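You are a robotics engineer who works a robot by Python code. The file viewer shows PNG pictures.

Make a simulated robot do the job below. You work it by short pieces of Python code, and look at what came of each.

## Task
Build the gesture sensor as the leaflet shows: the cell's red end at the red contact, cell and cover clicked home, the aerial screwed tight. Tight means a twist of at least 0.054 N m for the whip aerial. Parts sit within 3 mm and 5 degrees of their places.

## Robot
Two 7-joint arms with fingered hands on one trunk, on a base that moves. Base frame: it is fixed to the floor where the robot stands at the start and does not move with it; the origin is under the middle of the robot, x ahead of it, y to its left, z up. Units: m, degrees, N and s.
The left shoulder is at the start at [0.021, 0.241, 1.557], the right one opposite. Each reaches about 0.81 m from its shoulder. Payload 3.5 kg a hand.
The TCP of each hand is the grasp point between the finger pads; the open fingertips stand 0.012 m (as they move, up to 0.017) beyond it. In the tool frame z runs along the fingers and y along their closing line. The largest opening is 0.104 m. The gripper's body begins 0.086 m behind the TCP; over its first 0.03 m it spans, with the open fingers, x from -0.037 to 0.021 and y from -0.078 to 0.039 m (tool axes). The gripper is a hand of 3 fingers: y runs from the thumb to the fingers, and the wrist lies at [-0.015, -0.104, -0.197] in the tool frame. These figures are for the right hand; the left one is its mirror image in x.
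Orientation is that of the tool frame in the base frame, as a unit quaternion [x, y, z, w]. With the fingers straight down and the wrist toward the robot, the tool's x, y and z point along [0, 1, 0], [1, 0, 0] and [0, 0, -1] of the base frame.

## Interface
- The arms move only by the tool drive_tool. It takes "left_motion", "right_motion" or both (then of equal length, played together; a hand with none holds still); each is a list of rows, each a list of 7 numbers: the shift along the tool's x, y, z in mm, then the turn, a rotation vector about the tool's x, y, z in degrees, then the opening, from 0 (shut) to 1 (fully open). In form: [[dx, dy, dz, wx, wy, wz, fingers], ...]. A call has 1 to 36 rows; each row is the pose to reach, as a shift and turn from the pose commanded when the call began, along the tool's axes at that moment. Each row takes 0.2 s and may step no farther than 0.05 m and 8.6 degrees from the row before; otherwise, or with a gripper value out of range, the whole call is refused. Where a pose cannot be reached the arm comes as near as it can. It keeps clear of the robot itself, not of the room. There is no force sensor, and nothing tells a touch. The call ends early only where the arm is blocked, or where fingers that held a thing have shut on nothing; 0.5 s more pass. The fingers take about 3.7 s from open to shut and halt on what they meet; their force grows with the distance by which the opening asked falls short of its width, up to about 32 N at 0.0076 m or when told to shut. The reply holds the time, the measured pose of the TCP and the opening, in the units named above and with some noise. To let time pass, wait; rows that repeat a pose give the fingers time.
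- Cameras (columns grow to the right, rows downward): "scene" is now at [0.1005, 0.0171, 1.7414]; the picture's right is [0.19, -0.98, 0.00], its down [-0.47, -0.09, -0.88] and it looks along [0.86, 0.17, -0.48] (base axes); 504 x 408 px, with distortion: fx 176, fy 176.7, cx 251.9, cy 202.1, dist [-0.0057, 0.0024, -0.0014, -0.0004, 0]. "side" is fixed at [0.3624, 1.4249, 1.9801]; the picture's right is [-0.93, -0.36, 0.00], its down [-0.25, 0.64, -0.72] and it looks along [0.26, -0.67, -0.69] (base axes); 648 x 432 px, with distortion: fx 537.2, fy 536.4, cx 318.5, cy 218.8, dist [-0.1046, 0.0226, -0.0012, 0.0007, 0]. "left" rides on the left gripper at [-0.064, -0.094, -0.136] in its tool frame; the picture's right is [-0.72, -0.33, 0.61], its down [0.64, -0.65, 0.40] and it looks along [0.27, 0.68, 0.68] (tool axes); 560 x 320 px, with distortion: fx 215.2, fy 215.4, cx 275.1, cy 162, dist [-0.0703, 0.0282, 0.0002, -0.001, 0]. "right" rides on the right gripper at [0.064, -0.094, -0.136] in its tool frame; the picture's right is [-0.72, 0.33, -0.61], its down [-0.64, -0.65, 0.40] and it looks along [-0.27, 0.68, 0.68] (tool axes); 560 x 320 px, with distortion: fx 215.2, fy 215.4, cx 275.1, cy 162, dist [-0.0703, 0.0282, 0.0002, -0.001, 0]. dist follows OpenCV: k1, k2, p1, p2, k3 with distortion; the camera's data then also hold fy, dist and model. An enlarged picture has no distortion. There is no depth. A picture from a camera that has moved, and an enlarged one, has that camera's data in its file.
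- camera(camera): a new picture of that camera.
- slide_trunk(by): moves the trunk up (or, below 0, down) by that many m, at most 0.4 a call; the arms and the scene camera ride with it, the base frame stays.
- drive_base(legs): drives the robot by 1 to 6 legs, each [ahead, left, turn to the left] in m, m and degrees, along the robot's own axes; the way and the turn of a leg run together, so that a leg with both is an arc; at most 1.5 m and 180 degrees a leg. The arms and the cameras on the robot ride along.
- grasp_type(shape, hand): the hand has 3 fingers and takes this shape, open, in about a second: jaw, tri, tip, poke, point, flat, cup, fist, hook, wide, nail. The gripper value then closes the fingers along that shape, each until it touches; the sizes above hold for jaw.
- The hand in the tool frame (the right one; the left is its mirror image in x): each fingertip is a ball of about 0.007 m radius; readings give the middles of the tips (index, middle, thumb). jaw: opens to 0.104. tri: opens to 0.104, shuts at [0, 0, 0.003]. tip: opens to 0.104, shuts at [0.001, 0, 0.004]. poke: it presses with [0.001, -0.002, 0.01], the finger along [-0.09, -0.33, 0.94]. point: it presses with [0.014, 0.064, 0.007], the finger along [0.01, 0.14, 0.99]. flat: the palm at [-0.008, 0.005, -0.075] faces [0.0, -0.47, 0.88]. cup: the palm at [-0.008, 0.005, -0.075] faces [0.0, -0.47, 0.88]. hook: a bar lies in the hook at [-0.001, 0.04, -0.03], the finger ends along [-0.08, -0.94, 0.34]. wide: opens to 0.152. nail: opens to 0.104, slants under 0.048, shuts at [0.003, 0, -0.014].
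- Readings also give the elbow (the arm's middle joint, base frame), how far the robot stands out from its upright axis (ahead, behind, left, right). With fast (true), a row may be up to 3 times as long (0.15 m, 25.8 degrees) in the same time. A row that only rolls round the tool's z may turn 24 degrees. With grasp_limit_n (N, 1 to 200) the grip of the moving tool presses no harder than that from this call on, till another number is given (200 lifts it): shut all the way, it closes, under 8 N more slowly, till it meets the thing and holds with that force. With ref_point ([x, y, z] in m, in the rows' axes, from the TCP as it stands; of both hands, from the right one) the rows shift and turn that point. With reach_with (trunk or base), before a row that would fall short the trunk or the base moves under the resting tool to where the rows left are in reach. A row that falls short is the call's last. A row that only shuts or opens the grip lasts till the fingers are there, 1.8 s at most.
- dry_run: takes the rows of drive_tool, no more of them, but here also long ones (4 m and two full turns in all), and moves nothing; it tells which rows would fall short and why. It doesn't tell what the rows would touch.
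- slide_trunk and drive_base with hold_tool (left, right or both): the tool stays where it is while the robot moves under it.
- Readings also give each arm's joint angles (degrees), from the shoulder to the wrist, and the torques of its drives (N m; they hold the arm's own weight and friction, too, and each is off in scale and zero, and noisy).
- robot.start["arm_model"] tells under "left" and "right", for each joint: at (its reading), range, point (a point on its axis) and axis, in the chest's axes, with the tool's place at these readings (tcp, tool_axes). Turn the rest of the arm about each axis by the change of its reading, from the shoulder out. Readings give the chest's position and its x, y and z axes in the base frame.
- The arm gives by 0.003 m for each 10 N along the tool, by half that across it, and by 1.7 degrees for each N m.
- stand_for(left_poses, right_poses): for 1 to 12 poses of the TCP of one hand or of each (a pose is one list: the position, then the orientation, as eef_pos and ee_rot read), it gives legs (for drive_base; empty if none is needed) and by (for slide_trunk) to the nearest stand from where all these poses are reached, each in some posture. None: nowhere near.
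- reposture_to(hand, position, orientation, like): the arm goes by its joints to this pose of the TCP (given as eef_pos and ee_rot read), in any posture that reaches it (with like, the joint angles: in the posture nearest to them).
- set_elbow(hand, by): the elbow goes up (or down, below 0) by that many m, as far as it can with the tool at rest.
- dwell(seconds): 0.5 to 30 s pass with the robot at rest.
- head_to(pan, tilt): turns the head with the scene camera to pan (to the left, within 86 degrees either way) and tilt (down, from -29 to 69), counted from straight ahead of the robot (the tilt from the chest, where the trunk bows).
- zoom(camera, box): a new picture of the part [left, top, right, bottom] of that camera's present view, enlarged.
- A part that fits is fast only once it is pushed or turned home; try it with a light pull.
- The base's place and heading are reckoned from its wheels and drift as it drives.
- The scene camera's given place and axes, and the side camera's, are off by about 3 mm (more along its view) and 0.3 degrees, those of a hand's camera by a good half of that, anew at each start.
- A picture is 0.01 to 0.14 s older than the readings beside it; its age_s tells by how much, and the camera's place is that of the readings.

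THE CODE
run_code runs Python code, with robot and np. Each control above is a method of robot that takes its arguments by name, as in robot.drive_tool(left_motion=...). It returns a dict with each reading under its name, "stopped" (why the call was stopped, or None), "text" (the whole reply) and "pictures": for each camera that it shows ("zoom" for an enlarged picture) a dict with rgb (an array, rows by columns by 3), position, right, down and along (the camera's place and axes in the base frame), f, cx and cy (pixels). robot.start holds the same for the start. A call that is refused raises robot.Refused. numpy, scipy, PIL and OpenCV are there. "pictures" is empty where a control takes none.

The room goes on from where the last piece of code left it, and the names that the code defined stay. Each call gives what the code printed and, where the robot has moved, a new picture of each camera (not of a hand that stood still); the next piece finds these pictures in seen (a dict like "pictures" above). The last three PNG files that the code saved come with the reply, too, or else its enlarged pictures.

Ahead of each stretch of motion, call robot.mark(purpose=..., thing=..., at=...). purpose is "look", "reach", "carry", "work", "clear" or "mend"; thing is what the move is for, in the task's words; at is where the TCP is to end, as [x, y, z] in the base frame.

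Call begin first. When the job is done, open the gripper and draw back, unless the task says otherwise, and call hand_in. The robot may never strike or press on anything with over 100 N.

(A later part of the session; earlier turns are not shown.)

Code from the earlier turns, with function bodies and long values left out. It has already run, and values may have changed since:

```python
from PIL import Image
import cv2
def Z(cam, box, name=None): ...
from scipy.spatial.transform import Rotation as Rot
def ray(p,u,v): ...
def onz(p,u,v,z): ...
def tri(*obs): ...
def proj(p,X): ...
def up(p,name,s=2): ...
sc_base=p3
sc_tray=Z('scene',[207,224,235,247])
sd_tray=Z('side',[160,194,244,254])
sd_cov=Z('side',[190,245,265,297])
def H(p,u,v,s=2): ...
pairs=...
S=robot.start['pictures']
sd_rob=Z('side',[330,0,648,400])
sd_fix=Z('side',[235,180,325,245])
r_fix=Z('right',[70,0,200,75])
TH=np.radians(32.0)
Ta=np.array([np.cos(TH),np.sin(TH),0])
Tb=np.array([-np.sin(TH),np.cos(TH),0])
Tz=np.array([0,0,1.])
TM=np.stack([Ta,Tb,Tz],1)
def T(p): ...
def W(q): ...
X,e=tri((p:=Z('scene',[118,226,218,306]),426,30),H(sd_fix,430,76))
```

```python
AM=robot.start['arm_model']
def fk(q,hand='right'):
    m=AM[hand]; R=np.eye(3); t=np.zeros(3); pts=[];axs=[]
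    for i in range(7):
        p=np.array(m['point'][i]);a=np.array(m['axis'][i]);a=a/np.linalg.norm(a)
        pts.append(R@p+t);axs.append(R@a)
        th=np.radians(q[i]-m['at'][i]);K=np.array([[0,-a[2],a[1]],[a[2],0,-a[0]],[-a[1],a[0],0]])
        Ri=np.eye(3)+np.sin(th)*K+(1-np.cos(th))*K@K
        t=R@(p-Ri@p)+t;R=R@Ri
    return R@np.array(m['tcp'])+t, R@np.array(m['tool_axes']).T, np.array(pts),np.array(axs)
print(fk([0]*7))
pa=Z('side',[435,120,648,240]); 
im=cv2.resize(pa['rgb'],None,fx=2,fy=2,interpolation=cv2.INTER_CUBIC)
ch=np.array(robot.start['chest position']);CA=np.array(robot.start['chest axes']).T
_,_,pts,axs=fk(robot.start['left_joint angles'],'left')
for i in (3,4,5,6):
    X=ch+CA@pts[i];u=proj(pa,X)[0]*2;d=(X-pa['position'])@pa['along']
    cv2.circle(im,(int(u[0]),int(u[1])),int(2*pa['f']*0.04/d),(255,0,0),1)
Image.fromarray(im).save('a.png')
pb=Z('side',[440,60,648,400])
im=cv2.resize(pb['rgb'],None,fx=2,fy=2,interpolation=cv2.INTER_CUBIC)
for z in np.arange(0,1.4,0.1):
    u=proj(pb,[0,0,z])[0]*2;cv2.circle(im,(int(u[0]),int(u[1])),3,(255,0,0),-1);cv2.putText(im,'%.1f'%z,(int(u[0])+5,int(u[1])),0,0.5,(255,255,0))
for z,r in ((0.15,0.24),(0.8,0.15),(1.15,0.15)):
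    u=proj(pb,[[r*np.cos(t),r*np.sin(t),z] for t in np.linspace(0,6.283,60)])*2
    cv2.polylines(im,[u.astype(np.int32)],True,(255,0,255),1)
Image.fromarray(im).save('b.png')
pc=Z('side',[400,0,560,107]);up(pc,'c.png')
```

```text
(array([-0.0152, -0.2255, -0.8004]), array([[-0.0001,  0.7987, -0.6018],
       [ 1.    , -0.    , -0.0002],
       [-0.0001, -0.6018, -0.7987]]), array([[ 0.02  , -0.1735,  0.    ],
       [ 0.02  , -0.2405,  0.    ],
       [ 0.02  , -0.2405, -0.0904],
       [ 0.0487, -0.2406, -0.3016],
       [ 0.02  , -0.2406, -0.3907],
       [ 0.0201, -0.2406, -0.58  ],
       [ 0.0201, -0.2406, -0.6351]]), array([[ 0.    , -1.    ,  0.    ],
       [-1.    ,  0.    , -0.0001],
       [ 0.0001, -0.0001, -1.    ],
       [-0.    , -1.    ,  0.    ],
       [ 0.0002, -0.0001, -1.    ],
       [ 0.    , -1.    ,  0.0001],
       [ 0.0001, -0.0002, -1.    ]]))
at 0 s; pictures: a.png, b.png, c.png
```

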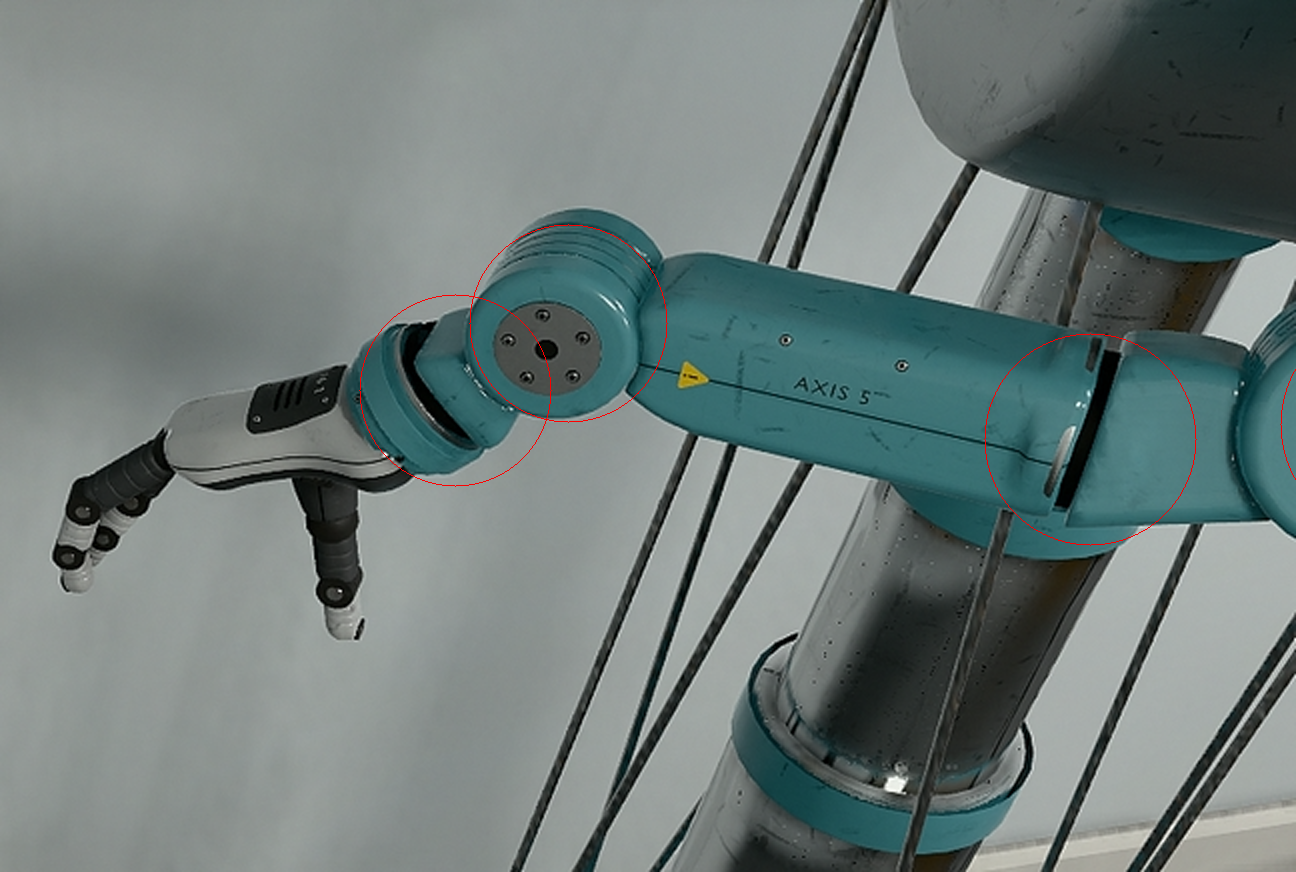

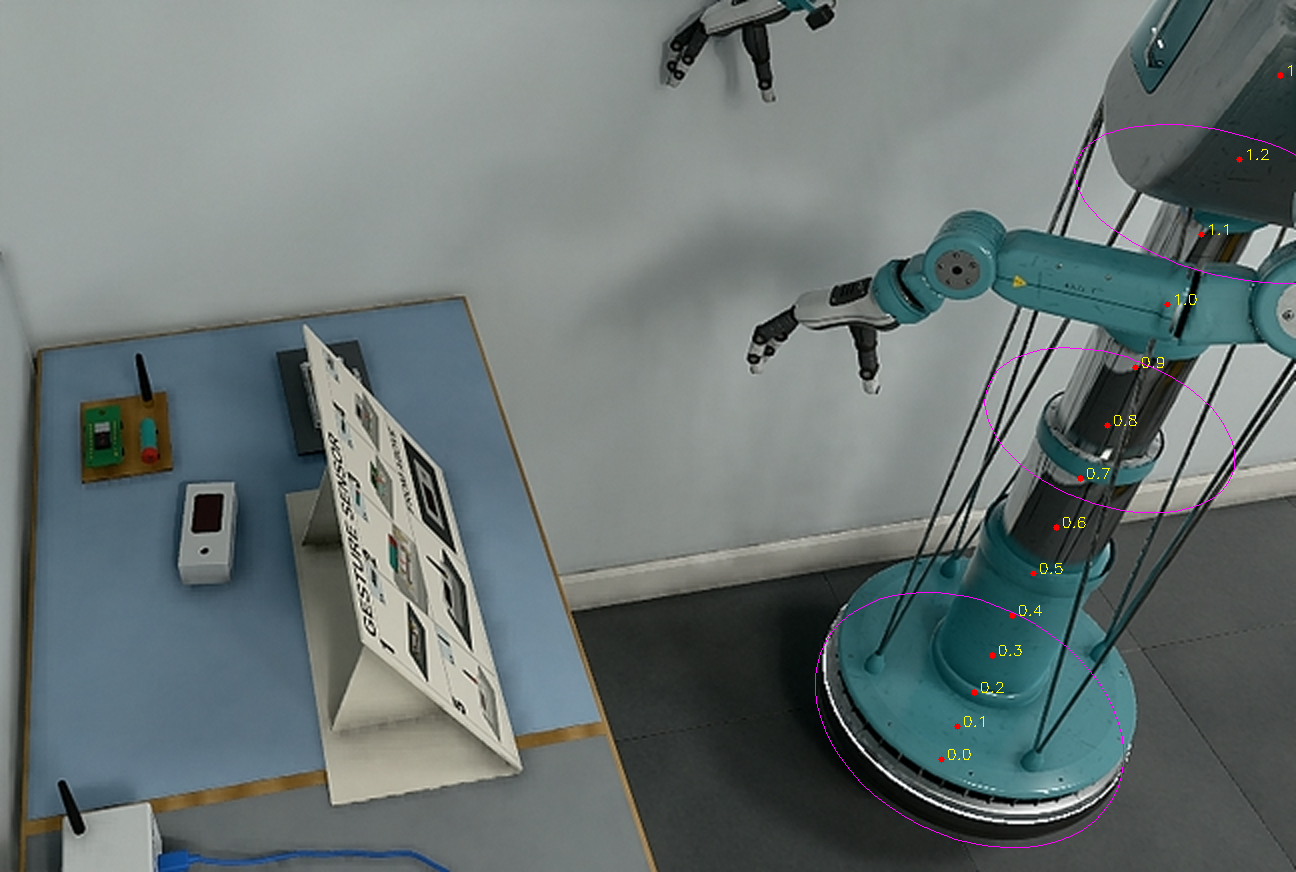

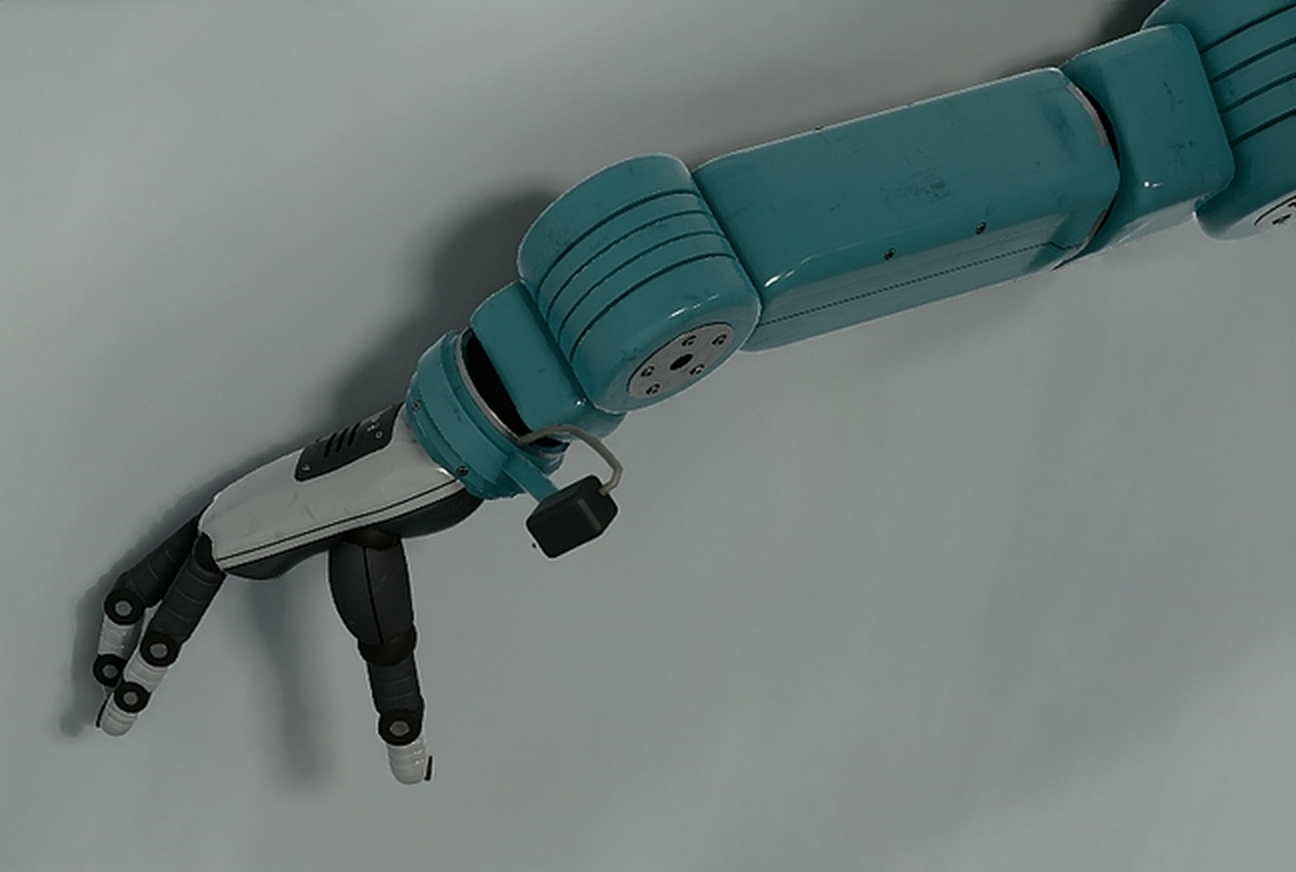

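```python
RNG=np.array(AM['right']['range'])
_t0,_R0,_p0,_a0=fk([0]*7)
U,_,Vt=np.linalg.svd(_R0);_R0=U@Vt
WR_T=_R0.T@(_p0[5]-_t0)   # wrist in tool frame
SH=np.array([0.02,-0.2405,0])
def Rz(d): c,s=np.cos(np.radians(d)),np.sin(np.radians(d));return np.array([[c,-s,0],[s,c,0],[0,0,1.]])
def Rx(d): c,s=np.cos(np.radians(d)),np.sin(np.radians(d));return np.array([[1.,0,0],[0,c,-s],[0,s,c]])
def Ry(d): c,s=np.cos(np.radians(d)),np.sin(np.radians(d));return np.array([[c,0,s],[0,1.,0],[-s,0,c]])
DOWN=np.array([[0,1,0],[1,0,0],[0,0,-1.]])
def ori(psi,pitch=0,roll=0):  # table axes; pitch about tool x, roll about tool y
    return Rz(psi)@DOWN@Rx(pitch)@Ry(roll)
def ik_all(p,R,sw):
    """p,R in chest frame; sw swivel (0 = elbow down, + = outward/right)"""
    w=p+R@WR_T-SH;d=np.linalg.norm(w)
    L1=np.hypot(0.0287,0.3016);L2=np.hypot(0.0287,0.2784)
    c=(d*d-L1*L1-L2*L2)/(2*L1*L2)
    if abs(c)>1: return []
    q4=np.degrees(np.arccos(c)+np.arctan2(0.0287,0.3016)+np.arctan2(0.0287,0.2784))
    e0=np.array([0.0287,0,-0.3016]);w0=e0+Ry(-q4)@np.array([-0.0287,0,-0.2784])
    n0=w0/d;u0=e0-(e0@n0)*n0;u0/=np.linalg.norm(u0)
    n=w/d;dn=np.array([0,0,-1.]);dn=dn-(dn@n)*n;dn/=np.linalg.norm(dn);rt=np.cross(dn,n)
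    u=np.cos(np.radians(sw))*dn+np.sin(np.radians(sw))*rt
    Rs=np.stack([n,u,np.cross(n,u)],1)@np.stack([n0,u0,np.cross(n0,u0)],1).T
    e=Rot.from_matrix(Rs).as_euler('YXZ',degrees=True);q123=-e
    Rw=(Rs@Ry(-q4)).T@R@_R0.T
    e=-Rot.from_matrix(Rw).as_euler('ZYZ',degrees=True)
    wrap=lambda x:(x+180)%360-180
    return [np.r_[q123,q4,e],np.r_[q123,q4,wrap(e[0]+180),-e[1],wrap(e[2]+180)]]
q=np.array(robot.start['right_joint angles']);p_,R_,_,_=fk(q)
for sw in (40,50,60,70):print(sw,ik_all(p_,R_,sw))
def obst(X):
    X=np.atleast_2d(X)
    wall=X[:,1]+0.412; back=1.36-X[:,0]
    def rect(a0,z0,a1,z1,b0,b1):
        v=np.array([a1-a0,z1-z0]);t=np.clip(((X[:,0]-a0)*v[0]+(X[:,2]-z0)*v[1])/(v@v),0,1)
        return np.sqrt((X[:,0]-a0-t*v[0])**2+(X[:,2]-z0-t*v[1])**2+(X[:,1]-np.clip(X[:,1],b0,b1))**2)
    leaf=np.minimum(rect(0.858,0.808,1.006,1.072,-0.067,0.35),rect(1.04,0.808,0.975,1.015,-0.02,0.3))
    return np.stack([wall,back,leaf],1)
HAND=np.array([[0.064,-0.094,-0.136,0.02],[0.068,-0.104,-0.146,0.022],[-0.015,-0.06,-0.14,0.036],[-0.008,-0.03,-0.11,0.03],[-0.005,0.01,-0.085,0.026],[0,0.045,-0.04,0.022],[0,-0.045,-0.06,0.016]])
def clearance(q,C,CR):
    p,R,pts,_=fk(q)
    sp=[np.r_[pts[1]+(pts[3]-pts[1])*t,0.052] for t in np.linspace(0,1,10)]+[np.r_[pts[4]+(pts[5]-pts[4])*t,0.042] for t in np.linspace(-0.25,1,10)]+[np.r_[p+R@h[:3],h[3]] for h in HAND]
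    sp=np.array(sp);X=sp[:,:3]@CR.T+C
    return (obst(X)-sp[:,3:4]).min(0)
def study(C,h,p,R,verbose=True):
    CR=Rz(h);out=[]
    for sw in range(-60,181,15):
        for k,q in enumerate(ik_all(CR.T@(np.array(p)-C),CR.T@R,sw)):
            m=np.minimum(q-RNG[:,0],RNG[:,1]-q).min()
            if m>3:
                out.append((sw,k,q,clearance(q,C,CR)))
    return out
poses={'cellpick0':((1.205,-0.175,0.829),ori(0)),'cellplace180':((0.977,-0.213,0.83),ori(180)),'boardpick':((1.261,-0.19,0.828),ori(0)),'boardplace':((0.977,-0.22,0.842),ori(0)),
'covpick180':((1.141,-0.012,0.827),ori(172.5)),'covpick180p':((1.141,-0.012,0.827),ori(172.5,10)),'covpick0roll':((1.137,-0.04,0.827),ori(-7.5,8,20)),'covplace180roll':((0.977,-0.194,0.84),ori(180,8,20))}
for C,h in (((0.58,-0.05,1.33),60),((0.58,-0.1,1.33),80)):
    print('STAND',C,h)
    for k,(p_,R_) in poses.items():
        o=study(np.array(C),h,p_,R_)
        print(' ',k,np.array(p_)+R_@WR_T,[(sw,kk,round(c.min(),3)) for sw,kk,q,c in o if c.min()>0.0 and kk==0])
```

```text
40 [array([ 42.7281,   5.9204, -51.3786,  64.6052,   8.9581, -63.7419,  47.2074]), array([  42.7281,    5.9204,  -51.3786,   64.6052, -171.0419,   63.7419, -132.7926])]
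50 [array([ 47.0186,   8.7981, -60.5115,  64.6052,  14.5432, -62.6128,  53.2842]), array([  47.0186,    8.7981,  -60.5115,   64.6052, -165.4568,   62.6128, -126.7158])]
60 [array([ 51.7516,  10.9531, -69.9067,  64.6052,  20.0331, -60.9651,  59.2859]), array([  51.7516,   10.9531,  -69.9067,   64.6052, -159.9669,   60.9651, -120.7141])]
70 [array([ 56.8101,  12.3087, -79.5101,  64.6052,  25.3975, -58.8242,  65.1919]), array([  56.8101,   12.3087,  -79.5101,   64.6052, -154.6025,   58.8242, -114.8081])]
STAND (0.58, -0.05, 1.33) 60
  cellpick0 [ 1.1005 -0.1901  1.0262] [(-30, 0, np.float64(0.004)), (-15, 0, np.float64(0.034)), (0, 0, np.float64(0.065)), (15, 0, np.float64(0.088)), (30, 0, np.float64(0.088)), (45, 0, np.float64(0.061)), (60, 0, np.float64(0.027)), (75, 0, np.float64(0.003)), (120, 0, np.float64(0.01)), (135, 0, np.float64(0.037)), (150, 0, np.float64(0.075))]
  cellplace180 [ 1.0815 -0.1979  1.0272] [(60, 0, np.float64(0.021)), (135, 0, np.float64(0.025)), (150, 0, np.float64(0.062))]
  boardpick [ 1.1565 -0.2051  1.0252] [(-15, 0, np.float64(0.031)), (0, 0, np.float64(0.032)), (15, 0, np.float64(0.032)), (30, 0, np.float64(0.032)), (45, 0, np.float64(0.032)), (60, 0, np.float64(0.032)), (75, 0, np.float64(0.021)), (90, 0, np.float64(0.011)), (105, 0, np.float64(0.013)), (120, 0, np.float64(0.026)), (135, 0, np.float64(0.032)), (150, 0, np.float64(0.032))]
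  boardplace [ 0.8725 -0.2351  1.0392] [(75, 0, np.float64(0.045))]
  covpick180 [ 1.2465 -0.0106  1.0242] [(15, 0, np.float64(0.003)), (30, 0, np.float64(0.021)), (45, 0, np.float64(0.04)), (60, 0, np.float64(0.05)), (75, 0, np.float64(0.05)), (90, 0, np.float64(0.05)), (105, 0, np.float64(0.05)), (120, 0, np.float64(0.05)), (135, 0, np.float64(0.05))]
  covpick180p [ 1.211  -0.006   1.0394] [(15, 0, np.float64(0.005)), (30, 0, np.float64(0.029)), (45, 0, np.float64(0.041)), (60, 0, np.float64(0.041)), (75, 0, np.float64(0.041)), (90, 0, np.float64(0.041)), (105, 0, np.float64(0.041)), (120, 0, np.float64(0.041)), (135, 0, np.float64(0.041))]
  covpick0roll [ 1.0486 -0.1108  1.0199] [(0, 0, np.float64(0.014)), (15, 0, np.float64(0.025)), (30, 0, np.float64(0.031)), (45, 0, np.float64(0.034)), (60, 0, np.float64(0.034)), (75, 0, np.float64(0.022)), (90, 0, np.float64(0.022)), (105, 0, np.float64(0.034)), (120, 0, np.float64(0.034)), (135, 0, np.float64(0.034))]
  covplace180roll [ 1.0554 -0.1123  1.0329] [(60, 0, np.float64(0.034)), (75, 0, np.float64(0.019)), (90, 0, np.float64(0.018)), (105, 0, np.float64(0.032)), (120, 0, np.float64(0.035)), (135, 0, np.float64(0.035))]
STAND (0.58, -0.1, 1.33) 80
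  cellpick0 [ 1.1005 -0.1901  1.0262] [(-15, 0, np.float64(0.013)), (0, 0, np.float64(0.046)), (15, 0, np.float64(0.077)), (30, 0, np.float64(0.088)), (45, 0, np.float64(0.087)), (60, 0, np.float64(0.048)), (75, 0, np.float64(0.02)), (90, 0, np.float64(0.005))]
  cellplace180 [ 1.0815 -0.1979  1.0272] [(75, 0, np.float64(0.015))]
  boardpick [ 1.1565 -0.2051  1.0252] [(-15, 0, np.float64(0.007)), (0, 0, np.float64(0.032)), (15, 0, np.float64(0.032)), (30, 0, np.float64(0.032)), (45, 0, np.float64(0.032)), (60, 0, np.float64(0.032)), (75, 0, np.float64(0.032)), (90, 0, np.float64(0.021)), (105, 0, np.float64(0.02))]
  boardplace [ 0.8725 -0.2351  1.0392] []
  covpick180 [ 1.2465 -0.0106  1.0242] [(30, 0, np.float64(0.016)), (45, 0, np.float64(0.041)), (60, 0, np.float64(0.05)), (75, 0, np.float64(0.05)), (90, 0, np.float64(0.05)), (105, 0, np.float64(0.05)), (120, 0, np.float64(0.05)), (135, 0, np.float64(0.05)), (150, 0, np.float64(0.05))]
  covpick180p [ 1.211  -0.006   1.0394] [(30, 0, np.float64(0.029)), (45, 0, np.float64(0.041)), (60, 0, np.float64(0.041)), (75, 0, np.float64(0.041)), (90, 0, np.float64(0.041)), (105, 0, np.float64(0.041)), (120, 0, np.float64(0.041)), (135, 0, np.float64(0.041)), (150, 0, np.float64(0.041))]
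  covpick0roll [ 1.0486 -0.1108  1.0199] [(0, 0, np.float64(0.006)), (15, 0, np.float64(0.019)), (30, 0, np.float64(0.028)), (45, 0, np.float64(0.033)), (60, 0, np.float64(0.034)), (75, 0, np.float64(0.031)), (90, 0, np.float64(0.026)), (105, 0, np.float64(0.034)), (120, 0, np.float64(0.034)), (165, 0, np.float64(0.034))]
  covplace180roll [ 1.0554 -0.1123  1.0329] [(75, 0, np.float64(0.028)), (90, 0, np.float64(0.022)), (105, 0, np.float64(0.032)), (165, 0, np.float64(0.035))]
at 0 s; pictures: none, as the robot has not moved
```

```python
import time
def quick(C,h,p,R,sws=range(-30,106,15),mar=5):
    CR=Rz(h);out=[]
    pc=CR.T@(np.array(p)-C);Rc=CR.T@R
    Xh=np.array(p)+HAND[:,:3]@R.T;chand=(obst(Xh)-HAND[:,3:4])[:,[0,2]].min()
    w=np.array(p)+R@WR_T;s=C+CR@SH
    for sw in sws:
        qs=ik_all(pc,Rc,sw)
        if not qs: return []
        q=qs[0]
        m=np.minimum(q-RNG[:,0],RNG[:,1]-q)[[0,1,2,3,5]].min()
        if m<mar or q[3]<25: continue
        e=s+CR@Ry(-q[0])@Rx(-q[1])@Rz(-q[2])@np.array([0.0287,0,-0.3016])
        t=np.linspace(0,1,9)[:,None]
        c=min((obst(s+(e-s)*t)-0.052).min(),(obst(e+(w-e)*t)-0.042).min(),chand)
        if c>0.012: out.append(sw)
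    return out
poses.pop('covpick180p',None)
poses['aerpick']=((1.2045,-0.249,0.86),ori(0))
poses['aer0']=((0.977,-0.268,0.89),ori(0));poses['aer-90']=((0.977,-0.268,0.89),ori(-90))
t0=time.time();print(list(poses))
for h in (0,20,40,60):
  for B0 in (-0.05,0.05,0.12):
    for z in (1.25,1.33,1.41):
        C=np.array([0.58,B0,z])
        r=[quick(C,h,*v) for v in poses.values()]
        print(h,B0,z,' | '.join('%4d..%3d'%(x[0],x[-1]) if x else '    -    ' for x in r))
print(time.time()-t0)
```

```text
['cellpick0', 'cellplace180', 'boardpick', 'boardplace', 'covpick180', 'covpick0roll', 'covplace180roll', 'aerpick', 'aer0', 'aer-90']
0 -0.05 1.25  -15..105 |  105..105 |     -     |  -15.. 15 |     -     |    0..105 |   75..105 |  -30.. 30 |  -15..  0 |     -    
0 -0.05 1.33     -     |  -30..105 |     -     |  -15.. 15 |     -     |    0..105 |    0..105 |  -30..105 |  -15..  0 |  -15..-15
0 -0.05 1.41     -     |     -     |     -     |  -15.. 15 |     -     |     -     |     -     |     -     |  -15.. 15 |  -15.. 45
0 0.05 1.25  -30..105 |   75..105 |     -     |  -15.. 30 |     -     |    0..105 |   90..105 |  -30..105 |  -15.. 30 |  -15..-15
0 0.05 1.33     -     |   45..105 |     -     |  -15.. 45 |     -     |    0..105 |   60..105 |  -30..105 |  -15.. 30 |  -15..  0
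0 0.05 1.41     -     |     -     |     -     |  -15.. 45 |     -     |     -     |     -     |     -     |  -15.. 45 |  -15..105
0 0.12 1.25  -30..105 |   90..105 |     -     |  -15.. 60 |     -     |   15..105 |   90..105 |  -30..105 |  -30.. 45 |  -15..-15
0 0.12 1.33     -     |  -30..105 |     -     |  -15.. 60 |     -     |   30..105 |   60..105 |     -     |  -30.. 60 |  -15..105
0 0.12 1.41     -     |     -     |     -     |  -30..105 |     -     |     -     |     -     |     -     |  -30.. 75 |  -30..105
20 -0.05 1.25  -30.. 30 |     -     |  -30.. 60 |  -15.. 15 |     -     |  -15..105 |  105..105 |  -30.. 15 |     -     |     -    
20 -0.05 1.33  -30..105 |     -     |  -30..105 |  -15.. 15 |     -     |  -15..105 |   60..105 |  -30.. 30 |    0.. 15 |  -15..-15
20 -0.05 1.41  -30..105 |  -30..105 |     -     |  -15.. 15 |     -     |  -30..105 |  -30..105 |  -30.. 45 |    0.. 15 |  -15.. 15
20 0.05 1.25  -30..105 |     -     |  -30..105 |    0.. 45 |     -     |    0..105 |   90..105 |  -30.. 45 |  -15.. 45 |  -15..-15
20 0.05 1.33  -30..105 |   60..105 |  -30..105 |    0.. 45 |     -     |    0..105 |   75..105 |  -30.. 60 |    0.. 45 |  -15..  0
20 0.05 1.41  -30..105 |  -30..105 |     -     |    0.. 60 |     -     |    0..105 |    0..105 |  -30..105 |    0.. 60 |  -15.. 60
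20 0.12 1.25  -15..105 |   90..105 |  -30..105 |  -15.. 75 |     -     |   15..105 |   90..105 |  -30..105 |  -30.. 60 |  -30..-15
20 0.12 1.33  -30..105 |   75..105 |  -30..105 |  -15.. 75 |     -     |   30..105 |   75..105 |  -30..105 |  -30.. 75 |  -15.. 75
20 0.12 1.41  -30..105 |  -30..105 |     -     |  -15..105 |     -     |   30..105 |   30..105 |  -30..105 |  -30.. 90 |  -30..105
40 -0.05 1.25  -30.. 30 |     -     |  -30.. 45 |     -     |     -     |  -15..105 |     -     |  -30.. 30 |     -     |     -    
40 -0.05 1.33  -30.. 45 |     -     |  -30.. 60 |   15.. 30 |     -     |  -15..105 |   60..105 |  -30.. 30 |   30.. 30 |  -15..-15
40 -0.05 1.41  -30..105 |   30..105 |  -30..105 |   15.. 30 |     -     |  -15..105 |   30..105 |  -30.. 45 |   30.. 45 |  -15.. 15
40 0.05 1.25  -15.. 75 |     -     |  -15..105 |   30.. 75 |   60..105 |   15..105 |   90..105 |  -15.. 60 |  -15.. 60 |  -15..-15
40 0.05 1.33  -15..105 |   75..105 |  -30..105 |   30.. 75 |     -     |   15..105 |   75..105 |  -30.. 75 |  -30.. 75 |    0.. 30
40 0.05 1.41  -30..105 |  -30..105 |  -30..105 |   30.. 90 |     -     |   15..105 |   45..105 |  -30..105 |  -30.. 90 |    0.. 75
40 0.12 1.25    0..105 |   90..105 |    0..105 |  -30.. 75 |   75..105 |   30..105 |   90..105 |    0.. 90 |    0.. 60 |  -30..  0
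40 0.12 1.33    0..105 |   75..105 |    0..105 |  -30.. 90 |     -     |   30..105 |   75..105 |  -30..105 |  -30.. 75 |  -30.. 90
40 0.12 1.41  -15..105 |  -30..105 |     -     |  -30..105 |     -     |   45..105 |   45..105 |  -30..105 |  -30.. 90 |  -30..105
60 -0.05 1.25  -15.. 45 |     -     |  -15.. 60 |     -     |   60..105 |    0..105 |     -     |  -15.. 45 |     -     |     -    
60 -0.05 1.33  -30.. 60 |     -     |  -15..105 |   75.. 75 |   30..105 |    0..105 |   75..105 |  -30.. 45 |  -15..-15 |   15.. 15
60 -0.05 1.41  -30..105 |  -30..105 |  -30..105 |   75.. 90 |     -     |    0..105 |   45..105 |  -30.. 60 |  -15.. 90 |   15.. 45
60 0.05 1.25   15.. 75 |     -     |   15.. 90 |  -15..  0 |   75..105 |   30.. 75 |     -     |    0.. 75 |    0.. 15 |     -    
60 0.05 1.33    0..105 |   75..105 |    0..105 |  -15.. 90 |   60..105 |   30..105 |   75..105 |  -15.. 90 |  -15.. 15 |  -30.. 75
60 0.05 1.41  -15..105 |  -15..105 |  -30..105 |  -15..105 |     -     |   45..105 |   45..105 |  -30..105 |    0.. 90 |  -30.. 90
60 0.12 1.25   15.. 75 |     -     |   30.. 90 |  -15.. 15 |   75..105 |   60.. 75 |     -     |   15.. 75 |    0.. 60 |  -15.. 60
60 0.12 1.33   15..105 |   75.. 90 |   15..105 |    0.. 15 |   75..105 |   60.. 90 |   75.. 90 |    0.. 90 |    0.. 75 |  -30.. 75
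60 0.12 1.41   15..105 |    0..105 |  -30..105 |    0..105 |     -     |   75..105 |   60..105 |  -30..105 |    0.. 90 |  -30.. 90
1.0778872966766357
at 0 s; pictures: none, as the robot has not moved
```

```python
for z in (0.2,0.24):
    print([onz(*H(pb,*uv),z) for uv in ((876,662),(950,566),(1033,760),(1100,650))])
def show(C,h,p,R,sw,tag=''):
    CR=Rz(h);qs=ik_all(CR.T@(np.array(p)-C),CR.T@R,sw)
    if not qs: print(tag,'none');return
    print(tag,np.round(qs[0]).astype(int),np.round(clearance(qs[0],C,CR),3))
C=np.array([0.575,0.04,1.40]);h=40
for sw in (45,70):
    print('sw',sw)
    for k,v in poses.items(): show(C,h,*v,sw,k)
    for sg in (1,-1):
        for t in np.linspace(0,1,7):
            p_=np.array([1.205,-0.175,0.90])*(1-t)+t*np.array([0.977,-0.213,0.89])
            show(C,h,p_,ori(sg*180*t),sw,'turn %d'%(sg*180*t))
    for psi in range(90,-181,-30): show(C,h,(0.977,-0.268,0.885),ori(psi),sw,'aer %d'%psi)
```

```text
[array([ 0.1558, -0.0021,  0.2   ]), array([ 0.0639, -0.2535,  0.2   ]), array([-0.0934,  0.0939,  0.2   ]), array([-0.1839, -0.1603,  0.2   ])]
[array([0.1604, 0.03  , 0.24  ]), array([ 0.0706, -0.2158,  0.24  ]), array([-0.0832,  0.1239,  0.24  ]), array([-0.1716, -0.1247,  0.24  ])]
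sw 45
cellpick0 [ -4  29  14  65  16 -36  25] [0.116 0.088 0.104]
cellplace180 [  -9   27   17   71   40 -108 -165] [0.108 0.236 0.107]
boardpick [ 11  35   8  42  27 -29  13] [0.139 0.032 0.114]
boardplace [-36  -7  40 106  20 -37  -3] [0.135 0.316 0.088]
covpick180 none
covpick0roll [ -8  26   2  78  18 -39  54] [0.121 0.153 0.028]
covplace180roll [  -8   27    3   80   30 -109 -139] [0.117 0.263 0.029]
aerpick [-10  30  28  69  28 -40   7] [0.087 0.088 0.14 ]
aer0 [-35  -9  53 113  32 -48 -17] [0.087 0.316 0.141]
aer-90 [ -30   17   19  110   -9 -102  116] [0.076 0.293 0.065]
turn 0 [-10  31  19  84  17 -51  26] [0.09  0.088 0.084]
turn 30 [-16  29  30  84  48 -50 -25] [0.078 0.132 0.095]
turn 60 [-16  30  35  78  67 -65 -66] [0.069 0.186 0.154]
turn 90 [-13  33  35  72  72 -83 -94] [0.067 0.212 0.134]
turn 120 [ -10   34   31   70   67  -98 -117] [0.066 0.2   0.108]
turn 150 [ -10   32   26   75   58 -110 -138] [0.072 0.205 0.103]
turn 180 [ -14   29   22   86   45 -119 -158] [0.087 0.236 0.103]
turn 0 [-10  31  19  84  17 -51  26] [0.09  0.088 0.084]
turn -30 [-12  29  13  92  -3 -69  68] [0.093 0.132 0.058]
turn -60 [ -9  30   5  93  -6 -91  98] [0.102 0.186 0.027]
turn -90 [  -5   31    1   89    2 -107  125] [0.112 0.179 0.025]
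turn -120 [  -4   32    3   85   15 -117  151] [0.114 0.174 0.04 ]
turn -150 [  -6   31   10   84   31 -121  178] [0.104 0.199 0.069]
turn -180 [ -14   29   22   86   45 -119 -158] [0.087 0.236 0.103]
aer 90 [ -27   17   55   84   67  -93 -106] [-0.003  0.326  0.141]
aer 60 [-30   7  59  93  66 -78 -84] [0.004 0.338 0.153]
aer 30 [-32  -3  59 103  57 -61 -58] [0.037 0.322 0.174]
aer 0 [-35  -9  53 111  32 -47 -17] [0.087 0.316 0.14 ]
aer -30 [-38  -6  38 116  -5 -52  43] [0.099 0.322 0.083]
aer -60 [-37   7  25 114 -17 -78  87] [0.083 0.338 0.055]
aer -90 [ -30   17   19  108   -9 -101  117] [0.077 0.293 0.064]
aer -120 [ -22   23   19   99    6 -115  142] [0.082 0.25  0.062]
aer -150 [ -17   26   24   89   23 -120  167] [0.084 0.237 0.104]
aer -180 [ -16   28   30   81   38 -119 -170] [0.054 0.236 0.154]
sw 70
cellpick0 [ -5  42  -7  65  17 -32  49] [0.08  0.088 0.113]
cellplace180 [ -11   41   -3   71   62  -97 -155] [0.068 0.236 0.114]
boardpick [ 12  43 -16  42  34 -24  31] [0.115 0.032 0.131]
boardplace [-45   9  24 106   4 -33  33] [0.059 0.316 0.088]
covpick180 none
covpick0roll [ -5  41 -20  78  16 -34  80] [0.087 0.153 0.033]
covplace180roll [  -5   42  -18   80   52  -98 -126] [0.082 0.263 0.034]
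aerpick [-16  43  10  69  31 -32  29] [0.045 0.088 0.14 ]
aer0 [-49   5  37 113  24 -38  11] [0.058 0.316 0.141]
aer-90 [ -35   36    6  110    9 -102  138] [0.016 0.293 0.065]
turn 0 [-14  47   3  84  21 -45  48] [0.044 0.088 0.084]
turn 30 [-23  44  15  84  54 -37 -10] [0.027 0.132 0.095]
turn 60 [-24  43  20  78  84 -49 -61] [0.022 0.186 0.154]
turn 90 [-21  45  19  72  91 -68 -92] [0.023 0.212 0.134]
turn 120 [ -17   47   15   70   88  -84 -114] [0.032 0.2   0.108]
turn 150 [ -16   46   10   75   79  -96 -132] [0.04  0.205 0.103]
turn 180 [ -18   45    5   86   66 -104 -148] [0.039 0.236 0.103]
turn 0 [-14  47   3  84  21 -45  48] [0.044 0.088 0.084]
turn -30 [-14  47  -5  92   7 -68  88] [0.048 0.132 0.059]
turn -60 [ -7  48 -14  93  11 -90 117] [0.062 0.186 0.03 ]
turn -90 [  -2   48  -19   89   24 -103  143] [0.075 0.179 0.033]
turn -120 [  -1   48  -18   85   40 -109  168] [0.077 0.174 0.05 ]
turn -150 [  -7   47   -9   84   55 -109 -169] [0.063 0.199 0.077]
turn -180 [ -18   45    5   86   66 -104 -148] [0.039 0.236 0.103]
aer 90 [ -40   28   41   84   85  -76 -102] [-0.003  0.326  0.141]
aer 60 [-44  18  45  93  81 -60 -79] [0.004 0.338 0.153]
aer 30 [-47   9  44 103  64 -44 -45] [0.037 0.322 0.174]
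aer 0 [-49   5  37 111  24 -37  11] [0.059 0.316 0.14 ]
aer -30 [-49  12  24 116  -9 -55  70] [0.041 0.322 0.083]
aer -60 [-44  26  12 114  -8 -83 109] [0.016 0.338 0.055]
aer -90 [ -35   36    5  108    9 -101  138] [0.018 0.293 0.064]
aer -120 [ -27   40    5   99   29 -109  162] [0.027 0.25  0.062]
aer -150 [ -23   42    8   89   47 -109 -177] [0.033 0.237 0.104]
aer -180 [ -23   43   15   81   61 -106 -158] [0.03  0.236 0.157]
at 0 s; pictures: none, as the robot has not moved
```

```python
tgt=W([0.575,0.04,0]);hd=72.0
leg=Rz(hd).T@tgt
endtcp=tgt+Rz(hd)@np.array([0.563,-0.063,1.129])
robot.mark(purpose='reach',thing='cell',at=[float(x) for x in endtcp])
r=robot.drive_base(legs=[[0,0,hd],[float(leg[0]),float(leg[1]),0]])
print(r['text'])
r=robot.head_to(pan=-66,tilt=56)
print(r['text'])
```

```text
time_s: 6.5
left_eef_pos: [0.283, 0.7846, 1.0307]
left_ee_rot: [0.157, 0.988, 0.0, -0.001]
left_width: 0.1033
left_shape: jaw
left_fingertips: [[-0.0057, 0.0572, 0.0026], [0.0115, 0.0593, 0.004], [-0.0001, -0.0582, 0.0025]]
left_joint angles: [-12.9, 23.4, -5.4, 100.3, 14.2, -48.1, 12.1]
left_joint torques: [3.54, 3.78, 2.55, 5.9, 0.08, 0.73, -0.02]
left_elbow: [0.1256, 0.441, 1.2815]
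right_eef_pos: [0.7019, 0.8603, 1.1302]
right_ee_rot: [0.156, 0.988, 0.0, 0.0]
right_width: 0.1037
right_shape: jaw
right_fingertips: [[0.0061, 0.0577, 0.0029], [-0.0111, 0.0596, 0.0035], [0.0, -0.0591, 0.0024]]
right_joint angles: [47.4, 9.0, -61.3, 64.6, 15.0, -62.5, 53.8]
right_joint torques: [14.67, -0.95, 2.56, 2.7, -0.28, 0.4, -0.06]
right_elbow: [0.794, 0.5011, 1.3633]
trunk travel left (down, up): [-0.651, 0.103]
robot x, y, heading: [0.4648, 0.3433, 72.3]
stands out: [0.639, 0.24, 0.422, 0.339]
chest position: [0.4663, 0.345, 1.5586]
chest axes: [[0.3097, 0.9508, -0.0015], [-0.9508, 0.3097, -0.0004], [0.0001, 0.0016, 1.0]]
head pan, tilt: [10.9, 28.5]
time_s: 8.4
left_eef_pos: [0.2849, 0.7862, 1.0288]
left_ee_rot: [0.157, 0.988, 0.0, -0.001]
left_width: 0.1033
left_shape: jaw
left_fingertips: [[-0.0057, 0.0572, 0.0026], [0.0115, 0.0593, 0.004], [-0.0001, -0.0582, 0.0025]]
left_joint angles: [-12.9, 23.5, -5.4, 100.3, 14.2, -48.1, 12.1]
left_joint torques: [3.78, 3.46, 2.51, 5.88, 0.03, 0.63, -0.02]
left_elbow: [0.123, 0.4429, 1.2796]
right_eef_pos: [0.7031, 0.8617, 1.1304]
right_ee_rot: [0.157, 0.988, 0.0, 0.0]
right_width: 0.1037
right_shape: jaw
right_fingertips: [[0.0061, 0.0577, 0.0029], [-0.0111, 0.0596, 0.0035], [0.0, -0.0591, 0.0024]]
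right_joint angles: [47.4, 9.0, -61.3, 64.6, 15.0, -62.5, 53.8]
right_joint torques: [15.65, -0.88, 2.86, 2.86, -0.16, 0.41, -0.11]
right_elbow: [0.7975, 0.502, 1.3627]
trunk travel left (down, up): [-0.651, 0.103]
robot x, y, heading: [0.4652, 0.3436, 72.3]
stands out: [0.64, 0.24, 0.422, 0.34]
chest position: [0.468, 0.3464, 1.557]
chest axes: [[0.3098, 0.9508, -0.0022], [-0.9508, 0.3098, 0.0], [0.0007, 0.0021, 1.0]]
head pan, tilt: [-66.1, 56.0]
at 8 s; pictures: scene, right, left, side
```

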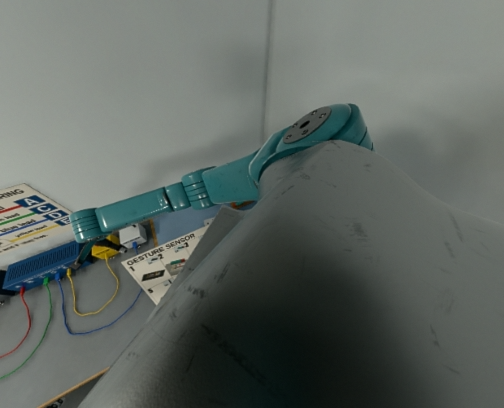

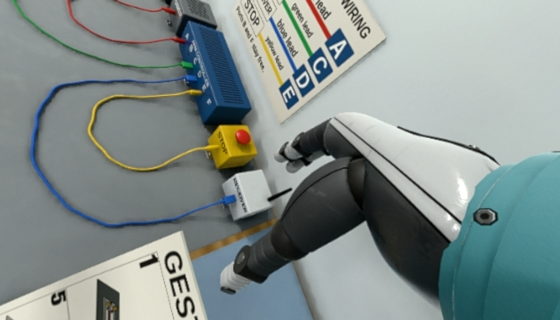

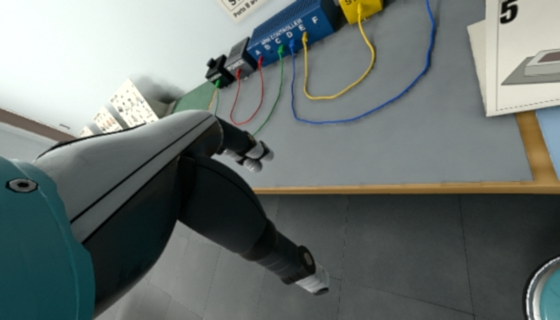

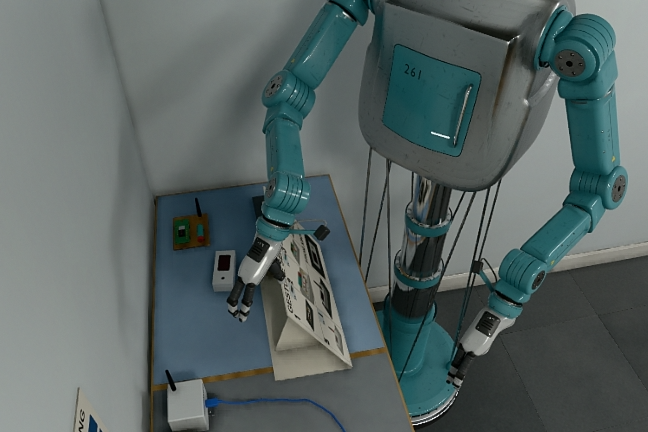

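```python
from scipy.spatial.transform import Slerp, RotationSpline
from scipy.interpolate import CubicSpline, PchipInterpolator
def meas(r): return T(r['right_eef_pos']), TM.T@Rot.from_quat(r['right_ee_rot']).as_matrix()
def avg(n=8,cam='side'):
    rs=[robot.camera(camera=cam) for _ in range(n)]
    return rs
rs=avg(3)
print(rs[0].keys()); print([x.get('right_eef_pos') for x in rs])
def swivel(q):
    _,_,pts,_=fk(q);w=pts[5]-pts[1];n=w/np.linalg.norm(w);e=pts[3]-pts[1]
    dn=np.array([0,0,-1.]);dn-=dn@n*n;dn/=np.linalg.norm(dn);rt=np.cross(dn,n)
    return np.degrees(np.arctan2(e@rt,e@dn))
cmd={'p':meas(r)[0],'R':ori(40.2),'g':1.0}
print(cmd, meas(r))
def mkrows(ps,Rs,gs):
    rows=[]
    for p,R,g in zip(ps,Rs,gs):
        d=cmd['R'].T@(np.array(p)-cmd['p'])*1000;w=Rot.from_matrix(cmd['R'].T@R).as_rotvec(degrees=True)
        rows.append([float(x) for x in (*d,*w,min(1,max(0,g)))])
    return rows
def path(wps,v=0.035,w=7.0,n=None):
    """wps: list of (p,R,g); None keeps. Smooth path, eased."""
    P=[cmd['p']];Rs=[cmd['R']];G=[cmd['g']]
    for p,R,g in wps:
        P.append(np.array(p,float) if p is not None else P[-1]);Rs.append(R if R is not None else Rs[-1]);G.append(g if g is not None else G[-1])
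    s=[0]
    for i in range(1,len(P)):
        s.append(s[-1]+max(np.linalg.norm(P[i]-P[i-1])/v,np.degrees(Rot.from_matrix(Rs[i-1].T@Rs[i]).magnitude())/w,abs(G[i]-G[i-1])/0.055,0.3))
    s=np.array(s);L=s[-1]
    if n is None: n=int(np.ceil(L+min(2,L)))
    vel=np.minimum(1,np.minimum(np.arange(1,n+1),np.arange(n,0,-1))/3.0);u=np.cumsum(vel);u=u/u[-1]*L;u[-1]=L
    ps=PchipInterpolator(s,np.array(P))(u);Ro=Slerp(s,Rot.from_matrix(Rs))(np.clip(u,0,L)).as_matrix();gs=np.interp(u,s,G)
    return ps,Ro,gs
LOG=[]
def report(r):
    p,R=meas(r);q=r['right_joint angles']
    print('t',r['time_s'],'stopped',r['stopped'],'| cmd',cmd['p'],'err mm',np.round((p-cmd['p'])*1000,1),'rot err',np.round(Rot.from_matrix(R@cmd['R'].T).as_rotvec(degrees=True),2),'w',r['right_width'])
    print('  q',q,'sw %.0f'%swivel(q),'elbow',T(r['right_elbow']),'chest',T(r['chest position']));print('  tau',r['right_joint torques'],'tips',r['right_fingertips'])
def run(ps,Rs,gs,**kw):
    r=robot.drive_tool(right_motion=mkrows(ps,Rs,gs),**kw)
    cmd.update(p=np.array(ps[-1],float),R=np.array(Rs[-1]),g=float(gs[-1]))
    LOG.append((dict(cmd),r));report(r)
    if r['stopped']: print(r['text'])
    return r
def go(wps,v=0.035,w=7.0,n=None,**kw): return run(*path(wps,v,w,n),**kw)
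def dry(wps,**kw):
    r=robot.dry_run(right_motion=mkrows(*path(wps,**kw)));print(r['text']);return r
def mark(purpose,thing,p): robot.mark(purpose=purpose,thing=thing,at=[float(x) for x in W(p)])
d=dry([((1.11,0.05,1.12),ori(15),0.7),((1.16,-0.18,1.06),ori(0),0.45)])
print(d.keys())
```

```text
dict_keys(['stopped', 'text', 'taken', 'pictures'])
[None, None, None]
{'p': array([1.0529, 0.3582, 1.1304]), 'R': array([[-0.6455,  0.7638,  0.    ],
       [ 0.7638,  0.6455,  0.    ],
       [ 0.    ,  0.    , -1.    ]]), 'g': 1.0} (array([1.0529, 0.3582, 1.1304]), array([[-0.642 ,  0.7667,  0.    ],
       [ 0.7667,  0.642 ,  0.    ],
       [ 0.    ,  0.    , -1.    ]]))
every row is in reach
right fingertips at the last pose, as now bent (base frame): [[1.122, 0.495, 1.056], [1.132, 0.481, 1.055], [1.026, 0.429, 1.057]]
dict_keys(['stopped', 'text', 'every row is in reach', 'right fingertips at the last pose, as now bent (base frame)', 'pictures'])
at 8 s; pictures: scene, side
```

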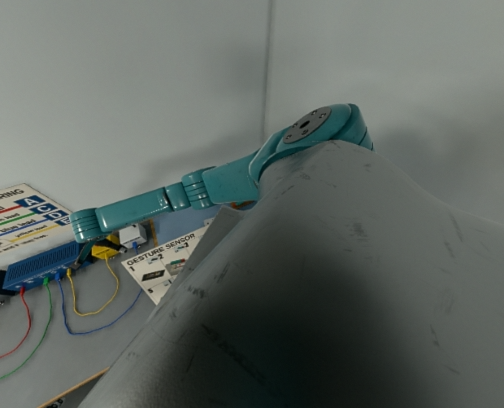

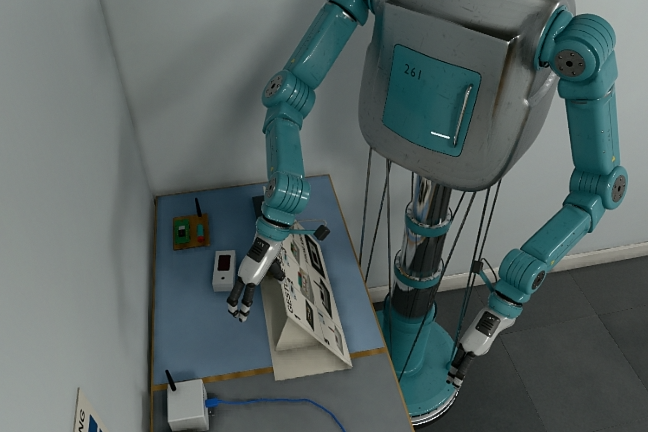

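```python
mark('reach','cell',(1.205,-0.175,0.832))
r=go([((1.11,0.03,1.12),ori(12),0.65)])
V={}
def snap(name,cam='right'):
    V[name]=robot.camera(camera=cam)['pictures'][cam];V[name]['cmd']=dict(cmd);return V[name]
def zat(name,X,half=47,cam='right',save=None,s=2):
    full=robot.camera(camera=cam)['pictures'][cam]
    u,v=proj(full,W(X))[0];Hh,Ww=full['rgb'].shape[:2];hv=half*Hh/Ww
    u=np.clip(u,half,Ww-half);v=np.clip(v,hv,Hh-hv)
    p=Z(cam,[float(u-half),float(v-hv),float(u+half),float(v+hv)]);p['cmd']=dict(cmd);V[name]=p
    if save: up(p,save,s)
    return p
zat('w1_tray',(1.235,-0.2,0.83),save='a.png')
zat('w1_cov',(1.141,-0.012,0.83),half=90,save='b.png')
print([T(robot.camera(camera='right')['pictures']['right']['position']) for _ in range(4)])
```

```text
t 11.3 stopped None | cmd [1.11 0.03 1.12] err mm [-3.8  0.1 -1.3] rot err [ 0.    0.   -0.16] w 0.0661
  q [15.4, 58.0, -47.6, 112.0, 12.0, -69.8, 82.9] sw 78 elbow [ 0.9549 -0.2705  1.391 ] chest [0.5804 0.0455 1.5569]
  tau [8.95, 6.0, 3.49, 2.2, -0.23, 0.14, -0.17] tips [[0.006, 0.0419, 0.0038], [-0.0111, 0.0396, 0.0036], [-0.0007, -0.0404, 0.0033]]
[array([1.0006, 0.0734, 1.2536]), array([1.0006, 0.0734, 1.2536]), array([1.0006, 0.0734, 1.2536]), array([1.0006, 0.0734, 1.2536])]
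at 11 s; pictures: scene, right, side, a.png, b.png
```

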